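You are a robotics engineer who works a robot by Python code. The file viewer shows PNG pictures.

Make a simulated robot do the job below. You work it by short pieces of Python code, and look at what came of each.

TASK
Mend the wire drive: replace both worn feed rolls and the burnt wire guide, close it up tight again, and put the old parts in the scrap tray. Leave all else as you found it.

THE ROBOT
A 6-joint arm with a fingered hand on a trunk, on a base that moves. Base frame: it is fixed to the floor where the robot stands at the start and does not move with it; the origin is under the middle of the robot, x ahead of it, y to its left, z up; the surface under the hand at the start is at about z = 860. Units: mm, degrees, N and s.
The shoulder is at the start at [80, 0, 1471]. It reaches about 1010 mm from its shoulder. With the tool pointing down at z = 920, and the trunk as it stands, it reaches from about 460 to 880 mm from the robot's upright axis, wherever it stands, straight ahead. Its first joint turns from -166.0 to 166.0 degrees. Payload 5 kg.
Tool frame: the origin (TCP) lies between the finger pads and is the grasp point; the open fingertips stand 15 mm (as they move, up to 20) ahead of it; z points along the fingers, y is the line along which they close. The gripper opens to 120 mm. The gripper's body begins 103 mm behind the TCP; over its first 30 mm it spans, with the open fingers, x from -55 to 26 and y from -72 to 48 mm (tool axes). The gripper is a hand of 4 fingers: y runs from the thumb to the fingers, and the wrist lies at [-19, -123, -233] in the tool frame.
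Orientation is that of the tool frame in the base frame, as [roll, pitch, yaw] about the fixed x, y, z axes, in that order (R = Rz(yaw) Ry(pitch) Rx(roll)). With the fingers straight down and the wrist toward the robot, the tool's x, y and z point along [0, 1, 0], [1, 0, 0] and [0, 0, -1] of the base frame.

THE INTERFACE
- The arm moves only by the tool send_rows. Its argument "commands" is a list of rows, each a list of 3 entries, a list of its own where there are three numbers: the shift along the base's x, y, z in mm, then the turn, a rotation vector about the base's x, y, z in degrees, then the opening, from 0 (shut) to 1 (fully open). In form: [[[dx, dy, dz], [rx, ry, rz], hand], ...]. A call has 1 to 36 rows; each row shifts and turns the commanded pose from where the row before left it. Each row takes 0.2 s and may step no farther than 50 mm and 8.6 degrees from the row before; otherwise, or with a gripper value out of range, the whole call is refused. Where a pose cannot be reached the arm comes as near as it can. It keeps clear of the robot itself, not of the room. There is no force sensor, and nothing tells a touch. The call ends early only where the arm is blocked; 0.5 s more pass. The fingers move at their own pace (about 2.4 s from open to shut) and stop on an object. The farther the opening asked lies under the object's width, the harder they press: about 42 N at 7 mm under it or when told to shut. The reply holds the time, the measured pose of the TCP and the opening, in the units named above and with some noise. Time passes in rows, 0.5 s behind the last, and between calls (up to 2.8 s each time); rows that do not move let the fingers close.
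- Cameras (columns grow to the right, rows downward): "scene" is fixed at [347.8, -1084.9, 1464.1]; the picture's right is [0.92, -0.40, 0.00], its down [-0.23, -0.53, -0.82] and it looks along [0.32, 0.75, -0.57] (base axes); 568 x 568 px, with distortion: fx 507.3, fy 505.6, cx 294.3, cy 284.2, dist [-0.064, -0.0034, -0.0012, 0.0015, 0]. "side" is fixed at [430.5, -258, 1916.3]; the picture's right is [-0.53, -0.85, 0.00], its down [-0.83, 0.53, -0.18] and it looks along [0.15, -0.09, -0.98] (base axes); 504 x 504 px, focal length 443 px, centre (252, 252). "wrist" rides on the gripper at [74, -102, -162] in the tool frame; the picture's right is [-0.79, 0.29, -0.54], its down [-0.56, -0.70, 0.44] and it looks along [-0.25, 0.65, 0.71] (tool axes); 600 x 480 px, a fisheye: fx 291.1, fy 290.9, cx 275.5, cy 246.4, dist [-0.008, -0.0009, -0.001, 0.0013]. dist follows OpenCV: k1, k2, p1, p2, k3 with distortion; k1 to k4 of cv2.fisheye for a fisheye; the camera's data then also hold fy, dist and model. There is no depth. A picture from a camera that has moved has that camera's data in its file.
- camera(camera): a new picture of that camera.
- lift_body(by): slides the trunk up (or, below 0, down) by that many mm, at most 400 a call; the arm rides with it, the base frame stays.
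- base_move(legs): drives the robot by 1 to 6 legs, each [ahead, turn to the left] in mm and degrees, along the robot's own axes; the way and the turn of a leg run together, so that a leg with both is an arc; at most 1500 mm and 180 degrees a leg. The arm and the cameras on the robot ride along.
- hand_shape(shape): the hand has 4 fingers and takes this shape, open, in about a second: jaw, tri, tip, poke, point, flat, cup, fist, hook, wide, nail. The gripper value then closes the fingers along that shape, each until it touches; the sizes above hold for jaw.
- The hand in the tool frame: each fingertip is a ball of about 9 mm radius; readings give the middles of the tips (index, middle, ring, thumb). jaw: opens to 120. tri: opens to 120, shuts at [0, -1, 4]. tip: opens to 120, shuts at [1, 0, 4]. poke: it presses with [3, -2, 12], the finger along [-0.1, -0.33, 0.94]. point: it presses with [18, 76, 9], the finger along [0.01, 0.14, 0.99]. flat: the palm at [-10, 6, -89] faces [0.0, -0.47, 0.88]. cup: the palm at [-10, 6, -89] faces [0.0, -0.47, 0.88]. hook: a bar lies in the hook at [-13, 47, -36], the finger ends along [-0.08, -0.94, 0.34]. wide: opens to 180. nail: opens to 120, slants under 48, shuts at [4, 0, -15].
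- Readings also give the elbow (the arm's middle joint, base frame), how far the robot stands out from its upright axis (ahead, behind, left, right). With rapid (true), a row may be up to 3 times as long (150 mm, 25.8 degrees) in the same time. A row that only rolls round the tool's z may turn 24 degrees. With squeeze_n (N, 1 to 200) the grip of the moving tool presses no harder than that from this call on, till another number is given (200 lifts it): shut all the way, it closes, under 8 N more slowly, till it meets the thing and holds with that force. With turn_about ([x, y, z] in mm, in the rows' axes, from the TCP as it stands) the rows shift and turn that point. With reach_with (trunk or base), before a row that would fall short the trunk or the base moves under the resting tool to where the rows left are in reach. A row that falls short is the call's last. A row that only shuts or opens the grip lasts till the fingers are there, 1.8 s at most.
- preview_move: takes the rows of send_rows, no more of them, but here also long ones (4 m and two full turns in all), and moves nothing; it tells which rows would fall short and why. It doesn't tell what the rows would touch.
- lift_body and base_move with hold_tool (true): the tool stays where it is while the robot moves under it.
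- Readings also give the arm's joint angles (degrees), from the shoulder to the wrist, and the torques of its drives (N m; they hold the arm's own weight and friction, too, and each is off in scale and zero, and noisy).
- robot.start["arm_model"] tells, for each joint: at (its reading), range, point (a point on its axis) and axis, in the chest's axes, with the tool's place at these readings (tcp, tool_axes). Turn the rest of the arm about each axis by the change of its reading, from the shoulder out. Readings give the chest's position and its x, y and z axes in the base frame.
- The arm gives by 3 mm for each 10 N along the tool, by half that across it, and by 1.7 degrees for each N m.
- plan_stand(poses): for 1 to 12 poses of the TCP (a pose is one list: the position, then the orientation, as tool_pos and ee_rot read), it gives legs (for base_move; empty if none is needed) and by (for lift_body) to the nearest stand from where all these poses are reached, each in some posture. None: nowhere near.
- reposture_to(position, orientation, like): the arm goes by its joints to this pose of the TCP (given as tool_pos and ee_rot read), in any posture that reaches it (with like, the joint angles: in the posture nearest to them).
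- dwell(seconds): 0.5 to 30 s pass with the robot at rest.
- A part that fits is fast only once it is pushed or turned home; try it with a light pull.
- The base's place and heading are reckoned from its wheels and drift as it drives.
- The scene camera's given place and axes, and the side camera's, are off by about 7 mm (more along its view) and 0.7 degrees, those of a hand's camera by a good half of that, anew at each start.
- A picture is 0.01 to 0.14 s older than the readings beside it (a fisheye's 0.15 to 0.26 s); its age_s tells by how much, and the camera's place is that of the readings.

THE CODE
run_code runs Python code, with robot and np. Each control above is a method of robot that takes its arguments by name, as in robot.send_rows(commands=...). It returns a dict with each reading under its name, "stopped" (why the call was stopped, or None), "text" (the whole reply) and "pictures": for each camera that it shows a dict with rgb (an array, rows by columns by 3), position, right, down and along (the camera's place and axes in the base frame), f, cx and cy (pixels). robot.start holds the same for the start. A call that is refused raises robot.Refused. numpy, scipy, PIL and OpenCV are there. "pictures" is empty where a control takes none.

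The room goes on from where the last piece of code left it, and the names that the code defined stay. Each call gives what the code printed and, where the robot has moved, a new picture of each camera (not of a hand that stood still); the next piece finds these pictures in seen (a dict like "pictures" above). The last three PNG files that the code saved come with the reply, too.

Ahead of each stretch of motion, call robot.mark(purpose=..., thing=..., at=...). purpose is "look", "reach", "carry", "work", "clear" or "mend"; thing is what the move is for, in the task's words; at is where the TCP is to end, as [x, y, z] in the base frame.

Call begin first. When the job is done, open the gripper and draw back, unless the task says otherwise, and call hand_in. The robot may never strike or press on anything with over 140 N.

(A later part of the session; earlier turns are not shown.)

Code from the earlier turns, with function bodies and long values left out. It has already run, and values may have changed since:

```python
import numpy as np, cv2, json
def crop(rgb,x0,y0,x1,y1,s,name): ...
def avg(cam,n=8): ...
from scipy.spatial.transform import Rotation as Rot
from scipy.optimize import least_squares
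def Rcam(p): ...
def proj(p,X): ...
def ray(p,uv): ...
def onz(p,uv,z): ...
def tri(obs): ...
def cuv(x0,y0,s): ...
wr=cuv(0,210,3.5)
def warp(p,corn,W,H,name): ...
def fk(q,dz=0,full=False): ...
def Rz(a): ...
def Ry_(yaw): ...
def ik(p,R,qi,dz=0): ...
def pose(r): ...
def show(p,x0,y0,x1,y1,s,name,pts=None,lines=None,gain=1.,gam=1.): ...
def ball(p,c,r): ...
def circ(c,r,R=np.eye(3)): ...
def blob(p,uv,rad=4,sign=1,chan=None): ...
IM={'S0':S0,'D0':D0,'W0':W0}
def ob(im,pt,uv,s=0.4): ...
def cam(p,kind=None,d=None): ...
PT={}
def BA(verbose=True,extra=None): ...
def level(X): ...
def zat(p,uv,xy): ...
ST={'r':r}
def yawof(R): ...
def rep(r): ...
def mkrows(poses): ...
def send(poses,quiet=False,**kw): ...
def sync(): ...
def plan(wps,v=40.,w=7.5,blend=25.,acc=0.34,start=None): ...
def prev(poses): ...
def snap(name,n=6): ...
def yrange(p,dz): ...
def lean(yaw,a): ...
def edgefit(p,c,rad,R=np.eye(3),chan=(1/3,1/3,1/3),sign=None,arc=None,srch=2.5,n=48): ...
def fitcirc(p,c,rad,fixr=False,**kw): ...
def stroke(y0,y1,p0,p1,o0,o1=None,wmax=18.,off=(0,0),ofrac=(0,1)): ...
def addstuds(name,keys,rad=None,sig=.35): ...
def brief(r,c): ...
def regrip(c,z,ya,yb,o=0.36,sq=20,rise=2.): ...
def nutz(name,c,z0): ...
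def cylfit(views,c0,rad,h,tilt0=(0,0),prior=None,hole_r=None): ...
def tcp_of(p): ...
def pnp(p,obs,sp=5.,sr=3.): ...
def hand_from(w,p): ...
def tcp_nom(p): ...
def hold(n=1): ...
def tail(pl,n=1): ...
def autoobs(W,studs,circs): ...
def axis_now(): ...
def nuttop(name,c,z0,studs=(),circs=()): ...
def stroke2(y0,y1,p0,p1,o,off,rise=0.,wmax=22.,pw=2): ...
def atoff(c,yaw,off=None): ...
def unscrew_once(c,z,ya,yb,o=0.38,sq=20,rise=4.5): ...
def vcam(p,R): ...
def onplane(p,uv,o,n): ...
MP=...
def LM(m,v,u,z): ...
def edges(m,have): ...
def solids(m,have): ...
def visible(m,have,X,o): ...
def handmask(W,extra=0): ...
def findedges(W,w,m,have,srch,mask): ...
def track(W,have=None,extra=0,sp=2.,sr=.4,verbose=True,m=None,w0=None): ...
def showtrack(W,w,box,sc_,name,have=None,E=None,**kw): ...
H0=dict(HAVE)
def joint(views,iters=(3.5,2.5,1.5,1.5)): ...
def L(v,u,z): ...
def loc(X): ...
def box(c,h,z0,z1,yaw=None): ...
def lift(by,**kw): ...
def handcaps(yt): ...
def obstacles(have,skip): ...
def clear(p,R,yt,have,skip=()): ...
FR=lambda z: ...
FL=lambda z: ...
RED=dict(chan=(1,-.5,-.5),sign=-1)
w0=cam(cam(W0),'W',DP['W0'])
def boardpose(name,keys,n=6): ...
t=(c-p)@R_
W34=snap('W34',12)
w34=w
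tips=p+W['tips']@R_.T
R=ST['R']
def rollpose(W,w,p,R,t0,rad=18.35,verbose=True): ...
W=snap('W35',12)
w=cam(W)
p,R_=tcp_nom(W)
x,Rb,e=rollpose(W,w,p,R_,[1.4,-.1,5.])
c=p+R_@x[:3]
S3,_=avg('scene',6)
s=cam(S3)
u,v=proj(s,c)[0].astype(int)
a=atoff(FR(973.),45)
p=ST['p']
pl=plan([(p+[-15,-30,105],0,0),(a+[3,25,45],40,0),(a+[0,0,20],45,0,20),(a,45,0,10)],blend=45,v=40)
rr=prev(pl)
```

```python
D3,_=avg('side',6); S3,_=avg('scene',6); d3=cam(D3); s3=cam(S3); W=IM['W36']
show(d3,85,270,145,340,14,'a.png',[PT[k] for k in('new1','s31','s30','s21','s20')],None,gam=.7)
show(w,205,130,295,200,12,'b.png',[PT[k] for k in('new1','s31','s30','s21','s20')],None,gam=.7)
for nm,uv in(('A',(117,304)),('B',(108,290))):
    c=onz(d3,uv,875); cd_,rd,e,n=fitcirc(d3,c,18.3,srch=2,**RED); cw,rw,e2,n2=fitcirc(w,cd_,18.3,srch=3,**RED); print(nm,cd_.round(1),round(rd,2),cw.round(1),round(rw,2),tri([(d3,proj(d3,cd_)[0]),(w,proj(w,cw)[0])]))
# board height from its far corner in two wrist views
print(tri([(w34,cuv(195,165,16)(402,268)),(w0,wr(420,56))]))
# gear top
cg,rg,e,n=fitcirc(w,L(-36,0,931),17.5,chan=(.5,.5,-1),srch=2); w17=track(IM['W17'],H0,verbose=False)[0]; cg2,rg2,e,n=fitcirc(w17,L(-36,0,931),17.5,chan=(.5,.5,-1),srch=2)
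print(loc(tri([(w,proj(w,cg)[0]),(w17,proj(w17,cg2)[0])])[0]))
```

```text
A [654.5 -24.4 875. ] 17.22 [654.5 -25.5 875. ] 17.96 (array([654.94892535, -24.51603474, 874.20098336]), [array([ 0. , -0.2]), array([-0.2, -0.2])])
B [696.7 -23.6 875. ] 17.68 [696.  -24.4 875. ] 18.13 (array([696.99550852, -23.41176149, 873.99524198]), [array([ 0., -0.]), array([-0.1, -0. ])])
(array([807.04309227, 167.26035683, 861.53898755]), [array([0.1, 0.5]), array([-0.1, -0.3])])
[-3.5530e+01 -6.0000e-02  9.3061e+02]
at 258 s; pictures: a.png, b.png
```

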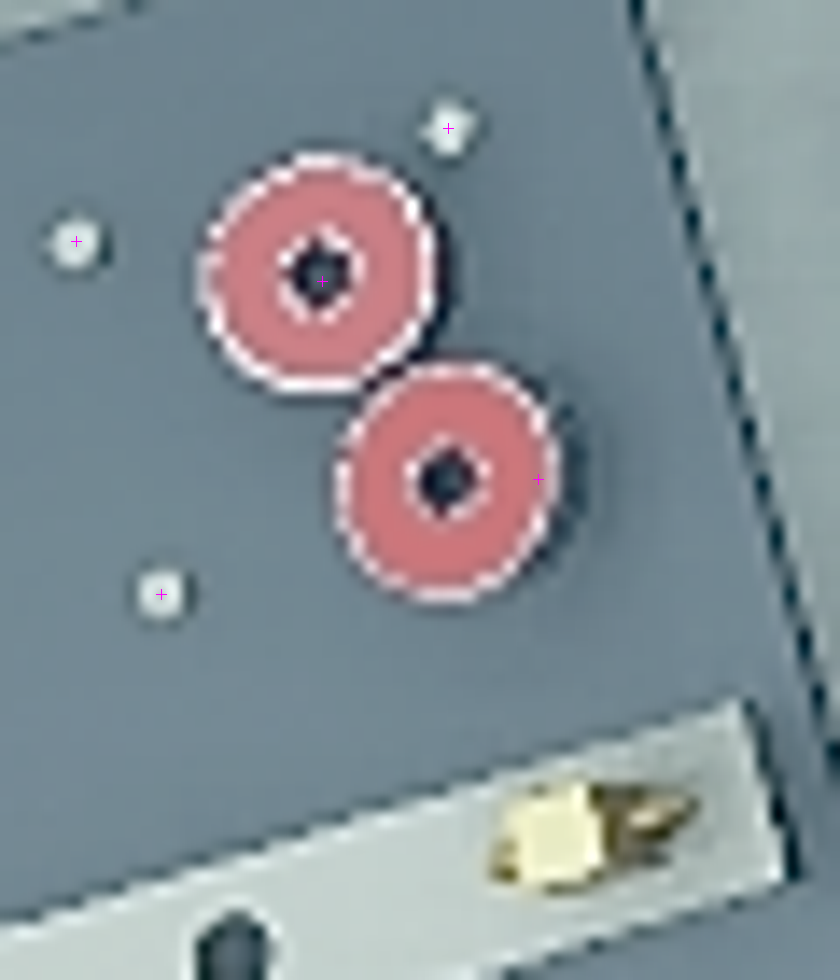

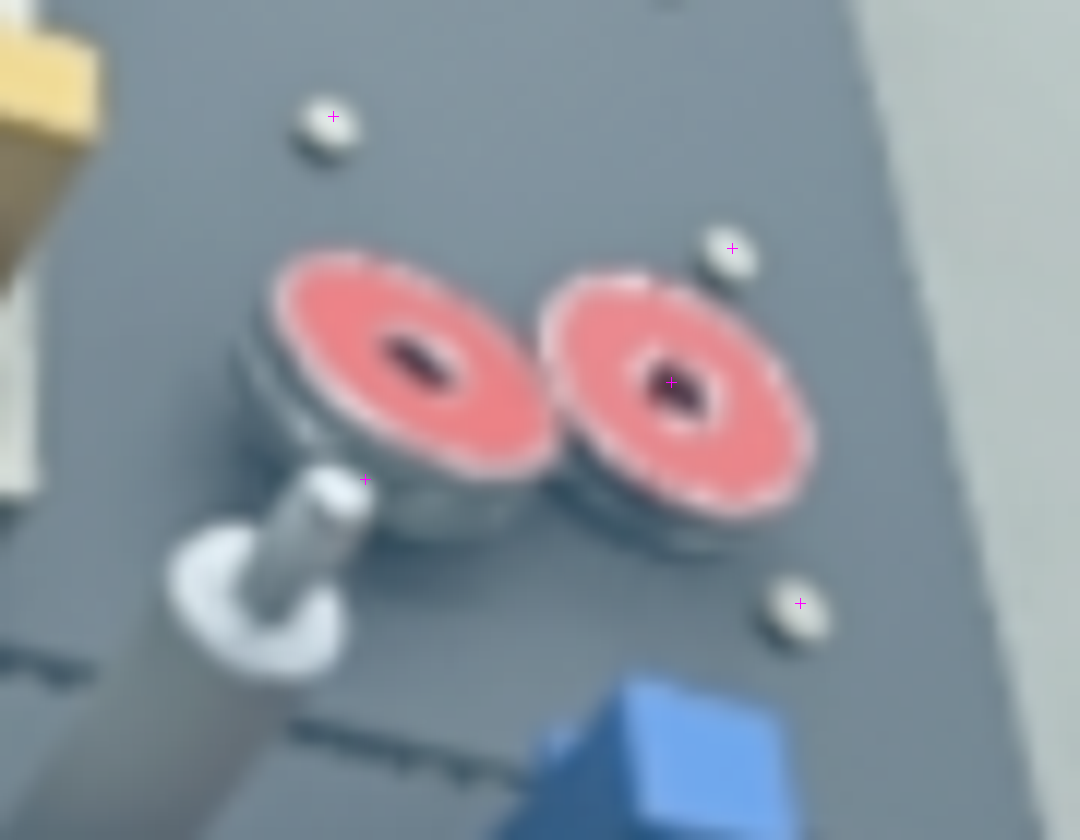

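```python
rA=np.array([655.,-24.5,877.])
robot.mark(purpose='mend',thing='new feed roll that slipped onto the board',at=[655.,-24.5,870.])
p=ST['p']
pl=plan([(p+[0,5,42],38,.3,25),(np.array([625.,-80,1012]),-15,.8),(rA+[0,0,85],-45,.9)],blend=40,w=8.3); print(len(pl))
r=send(pl)
r=robot.hand_shape(shape='nail'); ST['r']=r; ST['o']=1.; rep(r)
pl=plan([(rA+[0,0,32],-56,.41)],v=8); pl=[(p,R,.41) for p,R,o in pl]
r=send(tail(pl,2))
W=snap('W37',10); w=cam(W); tp_,tR_=tcp_nom(W); tips=tp_+W['tips']@tR_.T
show(w,150,190,370,410,5,'a.png',None,[ball(w,t,9) for t in tips[[0,3]]],gam=.65)
S3,_=avg('scene',6); s=cam(S3); u,v=proj(s,tp_)[0].astype(int)
show(s,u-40,v-45,u+40,v+25,13,'b.png',None,[ball(s,t,9) for t in tips],gam=.55,gain=1.2)
```

```text
15
t 261.7 pos [652.9 -23.8 960.5] yaw -44.8 err [-2.1  0.7 -1.5] [-0.1  0.1  0.2] w 78.0 stop None trunk 30.0
   tips [[-0.2, 49.7, 5.3], [-10.2, -3.5, -55.2], [-32.6, -7.9, -65.8], [0.4, -48.4, 3.6]] q [-5.8, 14.2, 0.0, 90.6, -28.1, -80.5, 49.1] tq [0.28, 20.16, -0.66, 10.56, -0.82, 1.09, -0.13]
t 262.6 pos [652.8 -24.1 960.5] yaw -44.6 err [-2.2  0.4 -1.5] [0.1 0.2 0.4] w 108.6 stop None trunk 30.0
   tips [[-0.1, 68.1, 3.2], [-10.2, -3.5, -55.2], [-32.6, -7.9, -65.8], [-0.8, -69.8, 1.7]] q [-5.8, 14.1, 0.0, 90.6, -28.1, -80.5, 49.0] tq [0.04, 20.15, -1.25, 10.65, -0.96, 1.02, -0.14]
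t 265.2 pos [653.4 -26.  905.8] yaw -55.6 err [-1.6 -1.5 -3.2] [-0.1  0.1  0.4] w 49.7 stop None trunk 30.0
   tips [[1.8, 32.7, -12.6], [-10.2, -3.5, -55.2], [-32.6, -7.9, -65.8], [1.5, -35.3, -14.7]] q [-7.7, 16.2, 0.0, 78.4, -33.4, -78.2, 65.5] tq [-0.43, 21.6, -1.25, 10.38, -1.19, 0.67, -0.12]
at 265 s; pictures: scene, wrist, side, a.png, b.png
```

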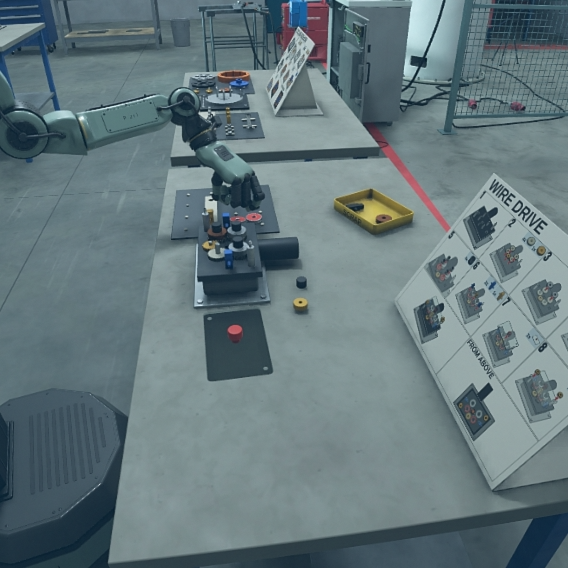

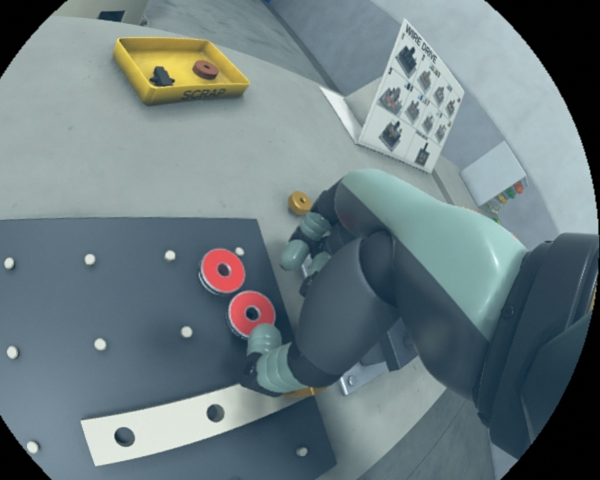

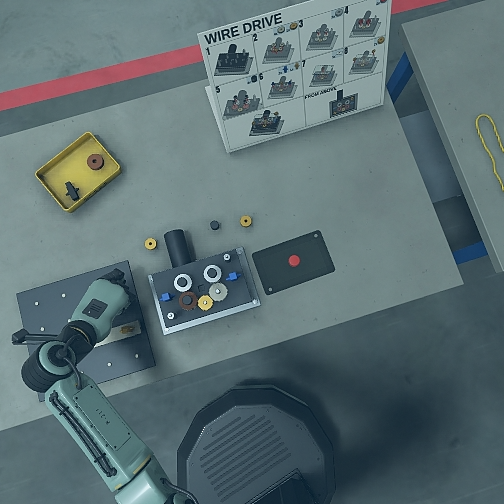

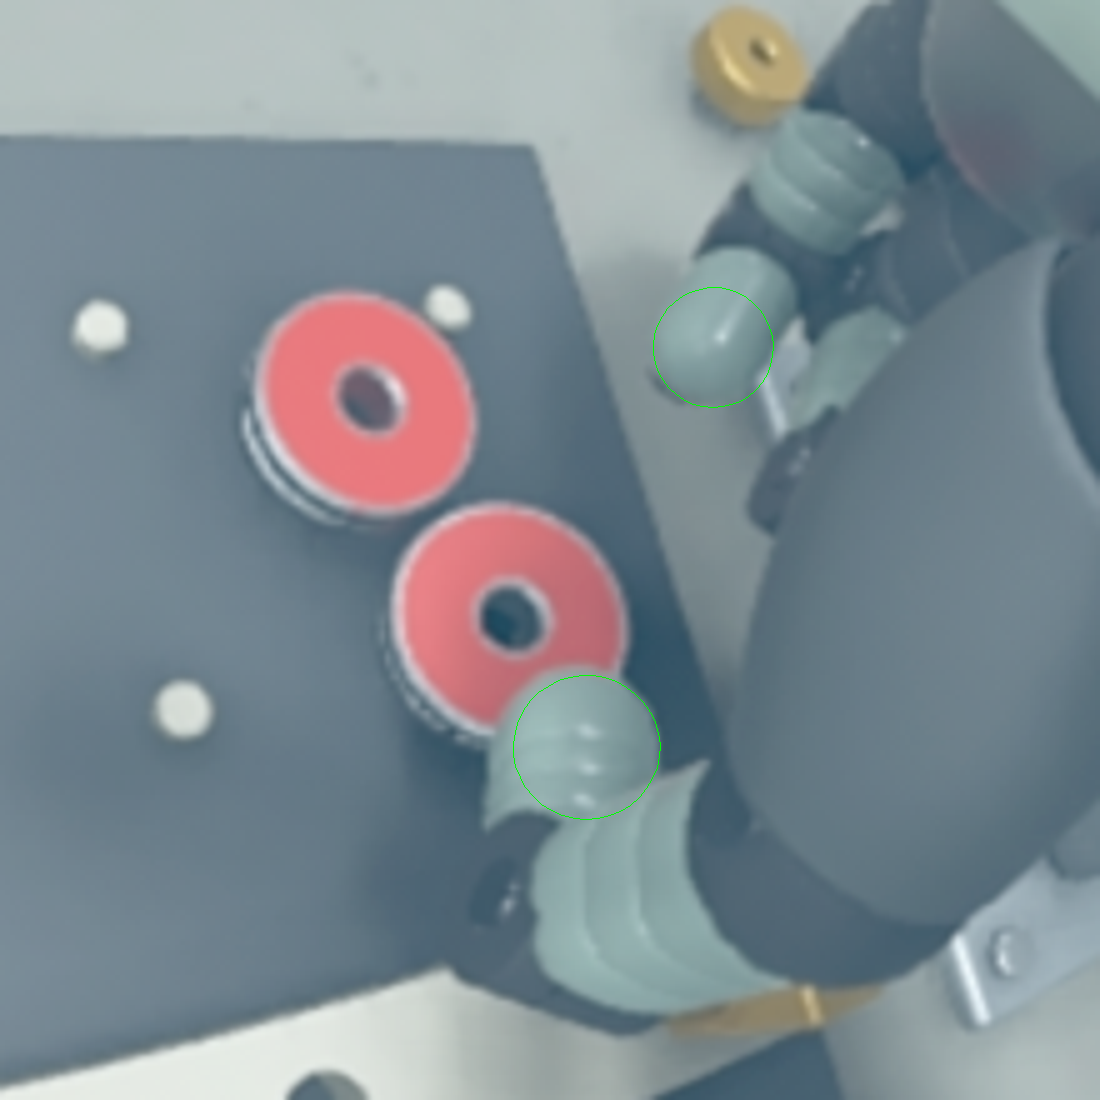

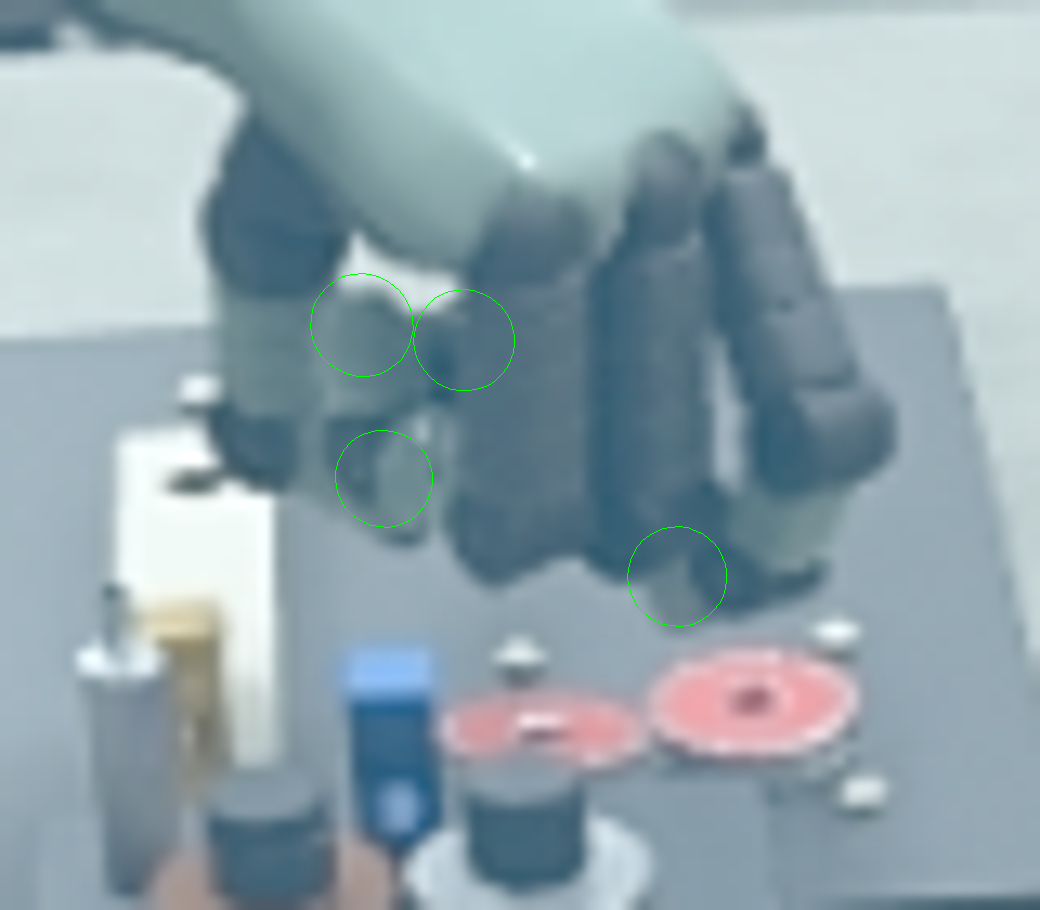

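```python
W=IM['W37']; obs=autoobs(W,['s00','s10','s20','s21','s11','s01','s33'],[]); w,e,d_=pnp(W,obs,1.5,.25); p,R=hand_from(w,W); print(e,d_.round(2),p.round(2),ST['p'].round(1))
def facefit(views,c0,rad=18.35,zprior=None):
    x=np.r_[c0,0,0]; Rb=lambda x:Rot.from_rotvec(np.radians([x[3],x[4],0])).as_matrix()
    for srch in(5,3,2,1.5):
        ES=[edgefit(w_,x[:3],rad,R=Rb(x),srch=min(srch,sm),n=72,**RED) for w_,sm in views]
        def f(x):
            r=[]
            for (w_,sm),(e,wg) in zip(views,ES):
                e=e[wg>.45*np.median(wg)]; Xp=np.array([onplane(w_,uv,x[:3],Rb(x)[:,2]) for uv in e]); r+=list((np.linalg.norm(Xp-x[:3],axis=1)-rad)/(.12 if sm>2 else .6))
            return np.r_[r,(x[2]-c0[2])/(zprior or 3),x[3]/15,x[4]/15]
        x=least_squares(f,x,loss='cauchy',f_scale=srch).x
    return x,Rb(x)
xA,RA=facefit([(w,5),(d3,1.5)],rA); xB,RB=facefit([(w,5),(d3,1.5)],np.array([696.7,-23.5,875.])); print(xA.round(2),RA[:,2].round(3),xB.round(2))
show(w,170,220,320,370,7,'a.png',None,[circ(xA[:3],18.35,RA),circ(xB[:3],18.35,RB)],gam=.65)
c_=cuv(150,190,5)
for nm,uv,x in [('midDIP',(795,470),-12),('idxDIP',(760,230),3),('thIP',(540,930),1.5),('nail',(660,385),2)]:
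    X=onplane(w,c_(*uv),p+x*R[:,0],R[:,0]); print(nm,((X-p)@R).round(0))
```

```text
0.13852758123248088 [ 1.82 -1.45 -0.39 -0.14 -0.    0.  ] [654.79 -26.91 907.97] [655.  -24.5 909. ]
[654.16 -25.65 879.23  -9.74   6.22] [0.108 0.169 0.98 ] [ 6.9619e+02 -2.3760e+01  8.7617e+02 -7.5000e-01  1.1000e-01]
midDIP [-12.  14. -22.]
idxDIP [  3.  54. -18.]
thIP [  1. -61. -19.]
nail [ 2. 32.  1.]
at 265 s; pictures: a.png
```

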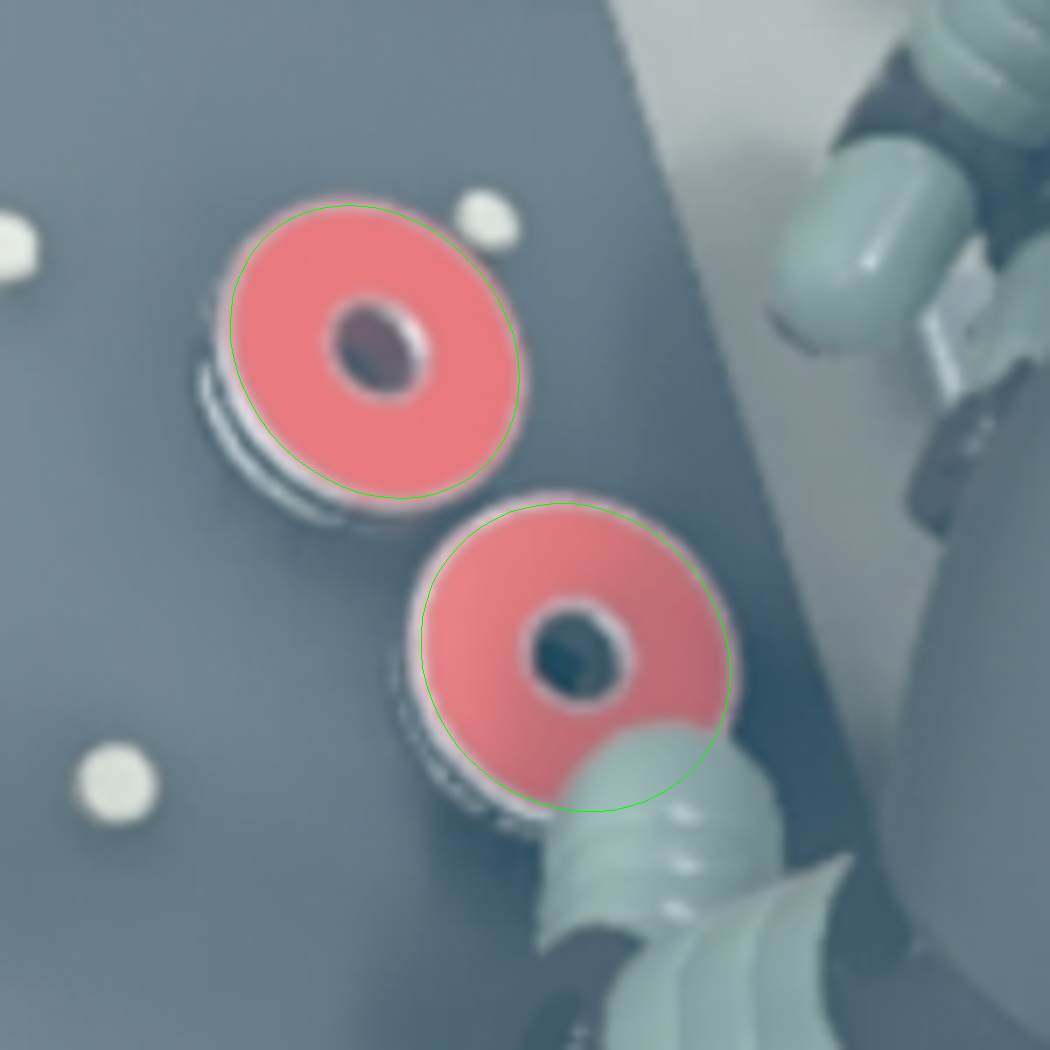

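```python
ST['p']=ST['p']+[-.2,-1.8,-.7]
Rg=Ry_(-60); 
for sgn in(1,-1):
    Rt=Rg@Rot.from_euler('y',sgn*10,degrees=True).as_matrix()
    if -Rt[:,2]@RA[:,2]>.99: break
print(Rt[:,2].round(3))
cm=xA[:3]-5.6*RA[:,2]; a=cm-Rt@np.array([1.7,-1.3,-13.6]); print(a)
pl=plan([(a-Rt[:,2]*18,Rt,.41),(a,Rt,.41,6)],v=14)
r=send(tail(pl,2))
W,w,p,R_=boardpose('W38',['s00','s10','s20','s21','s11','s01'],10); tips=p+W['tips']@R_.T
x,Rb=facefit([(w,5)],xA[:3],zprior=.7); print(x.round(2),((x[:3]-p)@R_).round(2),tips.round(1))
show(w,200,220,350,380,6.5,'a.png',None,[circ(x[:3],18.35,Rb)]+[ball(w,t,9) for t in tips[[0,3]]],gam=.65)
```

```text
[-0.15  -0.087 -0.985]
[650.71350253 -29.74305588 860.64663516]
t 267.7 pos [650.8 -26.3 861.5] yaw -60.1 err [0.1 3.4 0.9] [-0.1  0.3 -0.1] w 49.1 stop None trunk 30.0
   tips [[2.2, 33.7, -13.6], [-10.2, -3.5, -55.2], [-32.6, -7.9, -65.8], [3.1, -34.1, -16.7]] q [-9.8, 24.7, 0.0, 57.9, -38.5, -79.9, 72.5] tq [0.18, 20.23, -1.76, 6.72, -0.76, -0.4, -0.31]
   board pnp 5.01 [654.14 -28.91 861.93] cmd [650.71 -29.74 860.65]
[654.9  -26.58 878.29 -10.67   5.57] [ -0.87  -1.23 -16.47] [[675.2 -55.2 875.7]
 [650.9 -25.3 918. ]
 [631.  -31.9 932. ]
 [641.2   3.6 877.1]]
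at 268 s; pictures: scene, wrist, side, a.png
```

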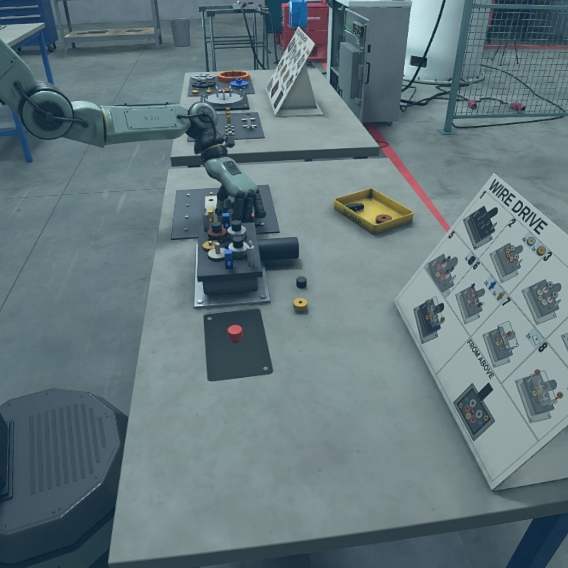

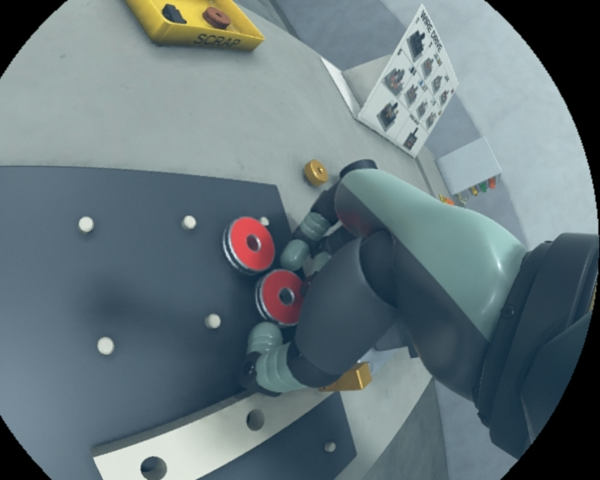

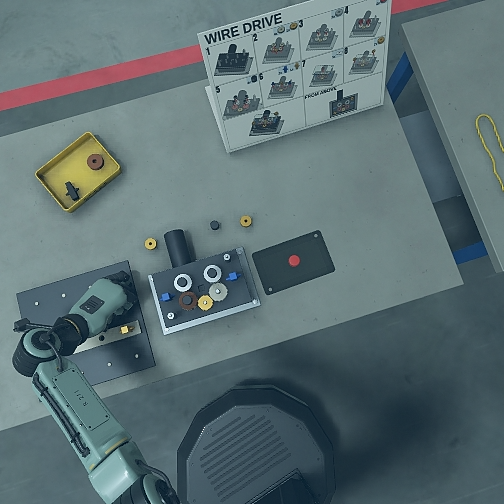

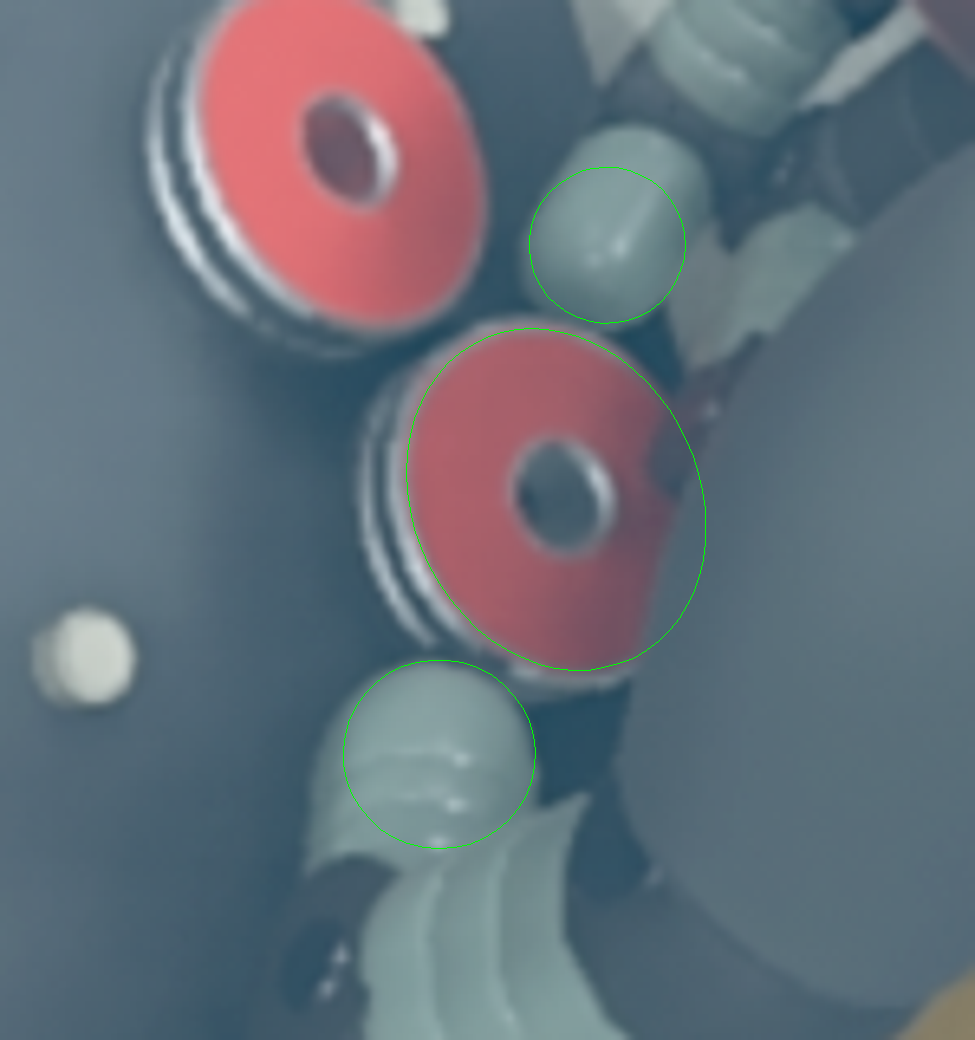

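```python
W=IM['W38']; obs=autoobs(W,['s10','s20','s21','s11'],[]); w_=cam(W); cB,_,_,_=fitcirc(w_,xB[:3],18.35,srch=3,fixr=True,**RED); obs.append((xB[:3],proj(w_,cB)[0]))
w,e,d_=pnp(W,obs,1.5,.25); p,R_=hand_from(w,W); print(e,p.round(2),ST['p'].round(2)); tips=p+W['tips']@R_.T
x,Rb=facefit([(w,5)],xA[:3],zprior=.5); print(x.round(2),((x[:3]-p)@R_).round(2),tips.round(1))
Rt2=Ry_(-74)@Rot.from_euler('y',sgn*8.5,degrees=True).as_matrix()
cm=x[:3]-5.6*Rb[:,2]; a2=cm-Rt2@np.array([2.2,-.5,-13.6]); a2[2]=859.; print(a2)
a2c=a2-np.array([*(p-ST['p'])[:2]*.7,0])
pl=plan([((ST['p']+a2c)/2+[0,0,2],None,.41),(a2c,Rt2,.41)],v=3,w=5); rr=prev(pl); print(len(pl))
```

```text
0.25185375752092226 [653.12 -27.78 862.61] [650.71 -29.74 860.65]
[654.25 -25.53 879.08  -9.54   6.57] [ -0.77  -1.34 -16.59] [[673.9 -54.7 875.7]
 [650.8 -24.9 918.7]
 [631.1 -31.2 933. ]
 [641.2   4.7 878.4]]
[649.72733336 -28.08523603 859.        ]
every row is in reach
fingertips at the last pose, as now bent (base frame): [[661.0, -59.0, 872.0], [644.0, -24.0, 914.0], [623.0, -26.0, 928.0], [643.0, 7.0, 873.0]]
7
at 268 s; pictures: scene, wrist, side
```

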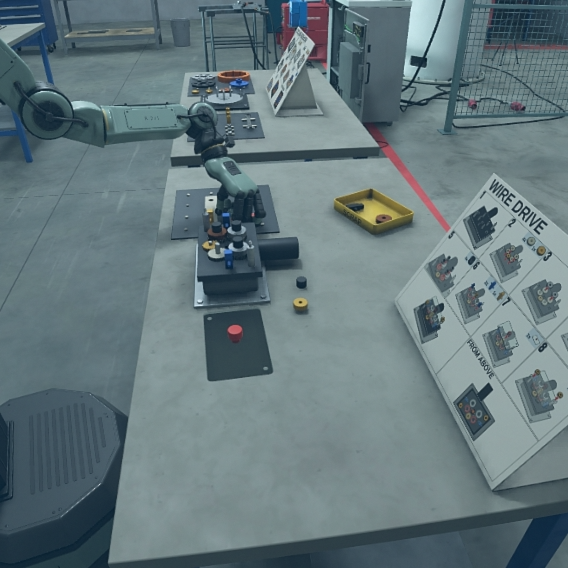

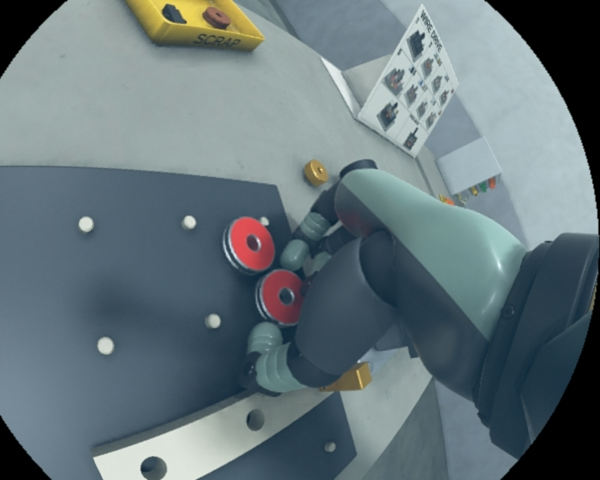

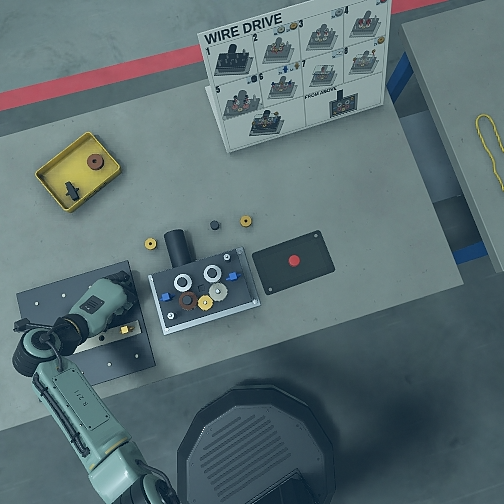

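```python
import inspect
robot.mark(purpose='mend',thing='new feed roll',at=[648,-29.5,859])
r=send(tail(pl,2))
W,w,p,R=boardpose('a2d',['s30','s20','s10','s00']) if False else (None,)*4
W=snap('a2d',6); w=cam(W)
print(tcp_nom(W)[0], W['tips'])
show(W,0,0,600,480,1.8,'a.png')
print({k:np.round(v,1) for k,v in PT.items()})
```

```text
t 269.7 pos [649.3 -27.6 862.1] yaw -73.7 err [1.3 1.9 3.1] [-0.4 -0.3  0.3] w 49.3 stop None trunk 30.0
   tips [[1.8, 32.9, -13.4], [-10.2, -3.5, -55.2], [-32.6, -7.9, -65.8], [1.6, -34.7, -15.2]] q [-10.0, 28.8, 0.0, 50.9, -38.3, -84.7, 86.5] tq [-0.05, 19.93, -1.29, 6.61, -0.4, -0.69, -0.28]
[651.10314699 -28.21062209 861.55460125] [[  1.8  32.9 -13.4]
 [-10.2  -3.5 -55.2]
 [-32.6  -7.9 -65.8]
 [  1.6 -34.7 -15.2]]
{'nutR': array([ 597.9, -296.8,  984.3]), 'nutL': array([ 553.3, -130.8,  984.4]), 'knob': array([ 576. , -213.7,  994.4]), 'capFR': array([ 547.5, -241. ,  960.1]), 'capFL': array([ 564.1, -175.7,  960. ]), 'capPR': array([ 586.2, -251.4,  960.1]), 'capPL': array([ 604.3, -186. ,  960. ]), 'blueR': array([ 556.3, -287.3,  957.6]), 'new1': array([694.8, -23.5, 875.3]), 'new2': array([709. ,  99.9, 874.8]), 'bolt': array([ 488.4, -301.7,  869.1]), 'bolt2': array([ 608.3, -333.8,  870.2]), 'boardc': array([735.4, -95.4, 862.1]), 'boardc2': array([486.5, -28.6, 862.2]), 'boardc3': array([805.5, 167.4, 862.2]), 'boardc4': array([556.9, 233.6, 862.2]), 'hole2': array([604.6,  42. , 877.9]), 'hole1': array([621.5, 104.4, 878.1]), 'guide': array([587.6, -21. , 913.3]), 's00': array([758.7, 135.4, 867.8]), 's01': array([699. , 151.5, 867.8]), 's02': array([639.2, 167.6, 867.7]), 's03': array([579.7, 183.5, 867.7]), 's10': array([742.1,  72.7, 867.7]), 's11': array([681.9,  88.7, 867.7]), 's13': array([562.8, 121.2, 867.8]), 's20': array([724.9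,  10.1, 867.7]), 's21': array([665.2,  26.4, 867.7]), 's23': array([545.6,  58.5, 867.7]), 's30': array([708. , -52.6, 867.8]), 's31': array([648.3, -36.3, 867.7]), 's33': array([528.7,  -3.7, 867.7]), 'tip0i': array([ 782.8,    9.2, 1058.9]), 'tip0m': array([ 784. ,  -12.4, 1058.4]), 'tip0r': array([ 783.3,  -34.6, 1063.7]), 'tip0t': array([6.4640e+02, 8.0000e-01, 1.0616e+03]), 'plateL1': array([ 676.2, -118.5,  865.5]), 'plateL2': array([534.9, -81. , 864.3]), 'boltL1': array([ 663.2, -125. ,  869.6]), 'boltL2': array([543.7, -93.8, 868. ]), 'barc1': array([595.7, -49.1, 877.9]), 'barc2': array([566.6, -41.2, 877.8]), 'pkL': array([ 724.1, -158.9,  875. ])}
at 270 s; pictures: scene, wrist, side, a.png
```

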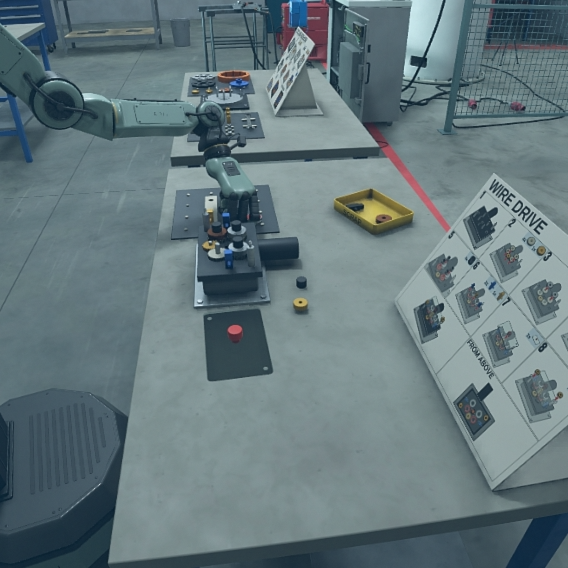

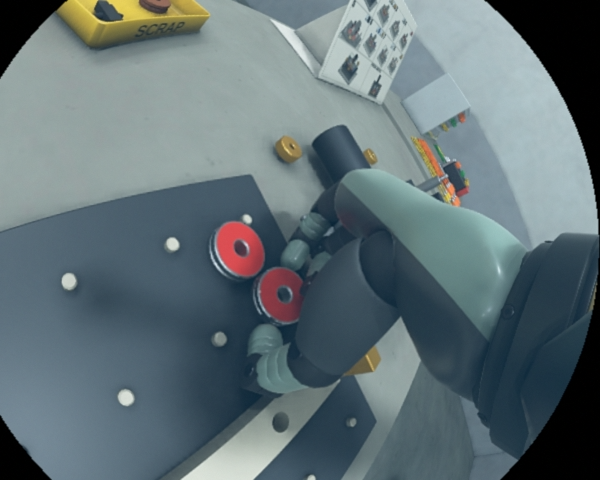

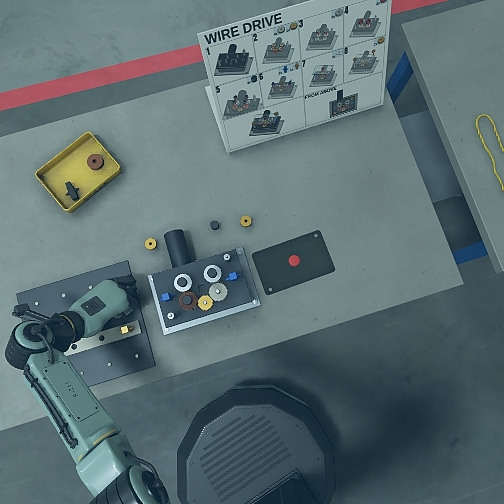

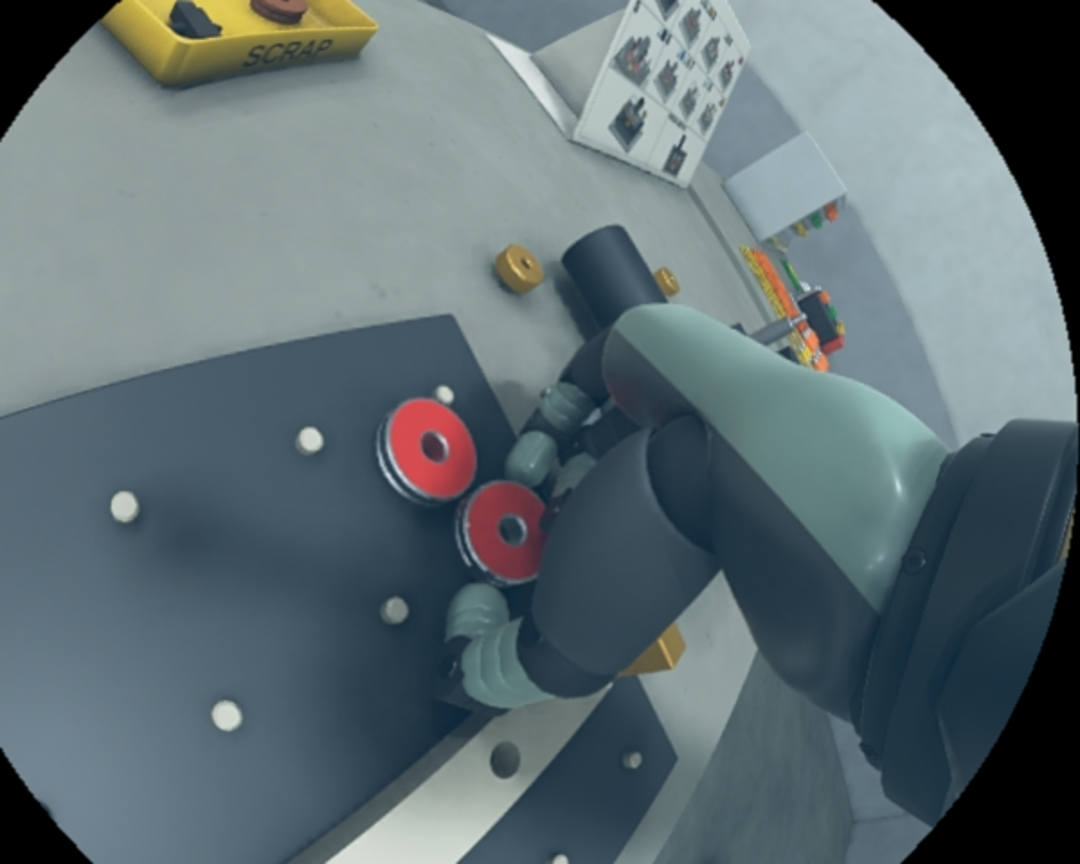

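```python
W,w,p,R=boardpose('a2e',['s20','s10','s11','s21','s23'],8)
print(yawof(R),R[:,2])
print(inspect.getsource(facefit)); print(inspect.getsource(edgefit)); print(RED)
cA=np.array([654.2,-25.6,879.1]); nA=np.array([0.108,0.169,0.98]); nA/=np.linalg.norm(nA)
print('A in tool',(cA-p)@R, nA@R)
RA=Rot.align_vectors([nA],[[0,0,1]])[0].as_matrix()
t=np.linspace(0,2*np.pi,60); C=lambda c,r,Rm:np.array([c+Rm@[r*np.cos(a),r*np.sin(a),0] for a in t])
tips=[p+R@q for q in W['tips']]
print(np.round(tips,1))
W2=dict(w); 
show(w,220,200,360,400,5,'a.png',pts=np.array(tips),lines=[C(cA,18.35,RA),C(cA,5.5,RA)],gam=.7)
```

```text
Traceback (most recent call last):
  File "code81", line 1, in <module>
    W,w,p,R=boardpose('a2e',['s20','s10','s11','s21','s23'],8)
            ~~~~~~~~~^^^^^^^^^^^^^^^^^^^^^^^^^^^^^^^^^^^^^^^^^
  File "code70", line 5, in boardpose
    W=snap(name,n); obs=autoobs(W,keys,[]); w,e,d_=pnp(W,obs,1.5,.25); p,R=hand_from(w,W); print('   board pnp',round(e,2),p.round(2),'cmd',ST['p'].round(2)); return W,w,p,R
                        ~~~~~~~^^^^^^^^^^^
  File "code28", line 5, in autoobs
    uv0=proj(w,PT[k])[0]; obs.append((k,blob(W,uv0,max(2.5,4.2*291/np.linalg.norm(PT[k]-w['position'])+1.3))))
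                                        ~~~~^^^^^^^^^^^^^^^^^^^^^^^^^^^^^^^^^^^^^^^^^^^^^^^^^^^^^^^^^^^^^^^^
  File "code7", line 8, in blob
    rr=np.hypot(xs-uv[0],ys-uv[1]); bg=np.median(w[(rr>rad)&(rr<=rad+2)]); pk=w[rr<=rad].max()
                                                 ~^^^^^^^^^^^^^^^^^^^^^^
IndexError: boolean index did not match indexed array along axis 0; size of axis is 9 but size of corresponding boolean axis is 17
at 270 s; pictures: none, as the robot has not moved
```

```python
W=IM['a2e']; w=cam(W)
for k in ['s20','s10','s11','s21','s23','s33','s30','s13','hole2']: print(k,proj(w,PT[k])[0].round(0))
obs=autoobs(W,['s20','s10','s11','s21','s33'],[]); w,e,d_=pnp(W,obs,1.5,.25); p,R=hand_from(w,W); print(e,p,ST['p'])
print(yawof(R),R[:,2])
print(RED)
cA=np.array([654.2,-25.6,879.1]); nA=np.array([0.108,0.169,0.98]); nA/=np.linalg.norm(nA)
print('A in tool',(cA-p)@R, nA@R)
RA=Rot.align_vectors([nA],[[0,0,1]])[0].as_matrix()
t=np.linspace(0,2*np.pi,60); C=lambda c,r,Rm:np.array([c+Rm@[r*np.cos(a),r*np.sin(a),0] for a in t])
tips=[p+R@q for q in W['tips']]
print(np.round(tips,1))
show(w,220,200,360,400,5,'a.png',pts=np.array(tips),lines=[C(cA,18.35,RA),C(cA,5.5,RA)],gam=.7)
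```

```text
s20 [173. 243.]
s10 [ 68. 280.]
s11 [126. 398.]
s21 [220. 339.]
s23 [311. 479.]
s33 [352. 422.]
s30 [247. 219.]
s13 [252. 545.]
hole2 [282. 422.]
0.2388084056199337 [651.02501171 -28.16877363 862.12131167] [648.04017481 -29.45854359 859.        ]
-73.64591203115081 [-0.1320369  -0.04787458 -0.99008802]
{'chan': (1, -0.5, -0.5), 'sign': -1}
A in tool [  1.3507641   -1.42057998 -17.35259044] [ 0.01218993 -0.12303879 -0.99232699]
[[663.8 -58.6 875.4]
 [647.6 -25.  918.2]
 [626.5 -26.5 931.8]
 [644.8   6.3 876.6]]
at 270 s; pictures: a.png
```

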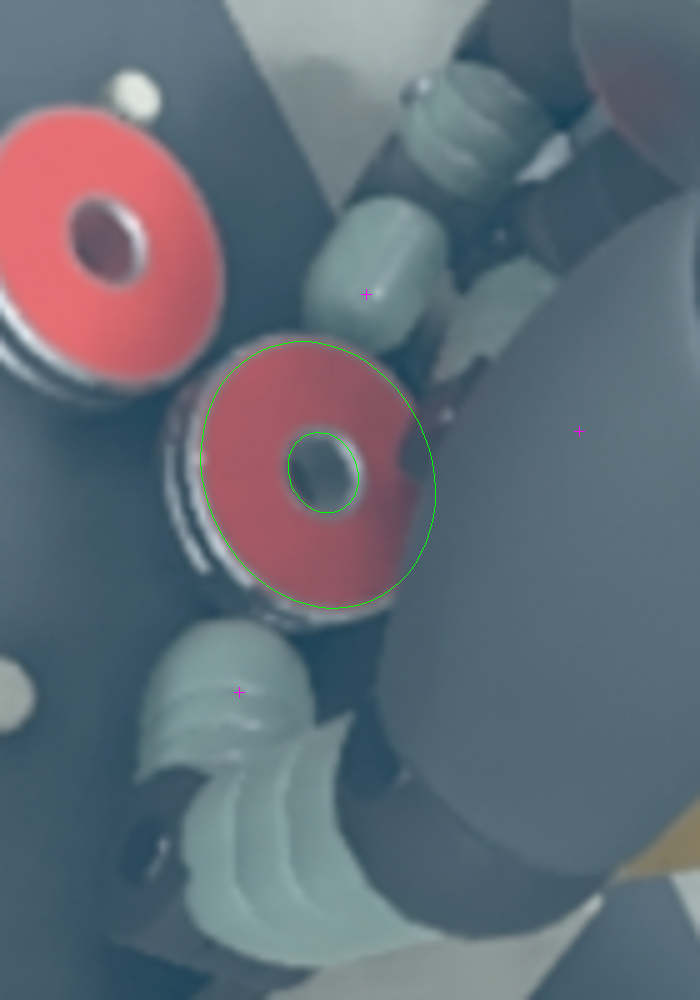

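```python
robot.mark(purpose='mend',thing='new feed roll',at=[648,-29.5,859])
r=send([(ST['p'],ST['R'],0.0)]*2,squeeze_n=8)
W=snap('a2f',8); w=cam(W)
obs=autoobs(W,['s20','s10','s11','s21','s33'],[]); w,e,d_=pnp(W,obs,1.5,.25); p,R=hand_from(w,W); print(e,p,ST['p'])
tips=[p+R@q for q in W['tips']]; print(np.round(tips,1))
x,Rb=facefit([(w,5)],cA,zprior=1.); print(x,Rb[:,2],(x[:3]-p)@R,Rb[:,2]@R)
show(w,220,200,360,400,5,'a.png',pts=np.array(tips),gam=.7)
```

```text
t 271.4 pos [647.3 -28.  860.7] yaw -73.9 err [-0.7  1.5  1.7] [-0.2 -0.2  0.1] w 35.9 stop None trunk 30.0
   tips [[4.8, 27.1, -16.3], [-11.1, -3.9, -64.3], [-33.0, -8.2, -73.2], [2.6, -28.2, -17.5]] q [-9.9, 28.7, 0.0, 50.7, -38.1, -84.7, 86.5] tq [-0.37, 23.24, -1.33, 8.53, -0.75, -0.01, -0.16]
0.289261835468265 [649.13532937 -28.82552555 860.26666819] [648.04017481 -29.45854359 859.        ]
[[ 6.635e+02 -5.280e+01  8.759e+02]
 [ 6.463e+02 -2.510e+01  9.255e+02]
 [ 6.255e+02 -2.660e+01  9.374e+02]
 [ 6.461e+02 -2.000e-01  8.770e+02]]
[654.86994691 -24.93912118 879.99992192  -8.53349611   6.47341959] [0.11232556 0.14807162 0.9825771 ] [  3.67030294  -2.00179007 -20.49177866] [ 0.00561028 -0.10439658 -0.99451992]
at 271 s; pictures: scene, wrist, side, a.png
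```

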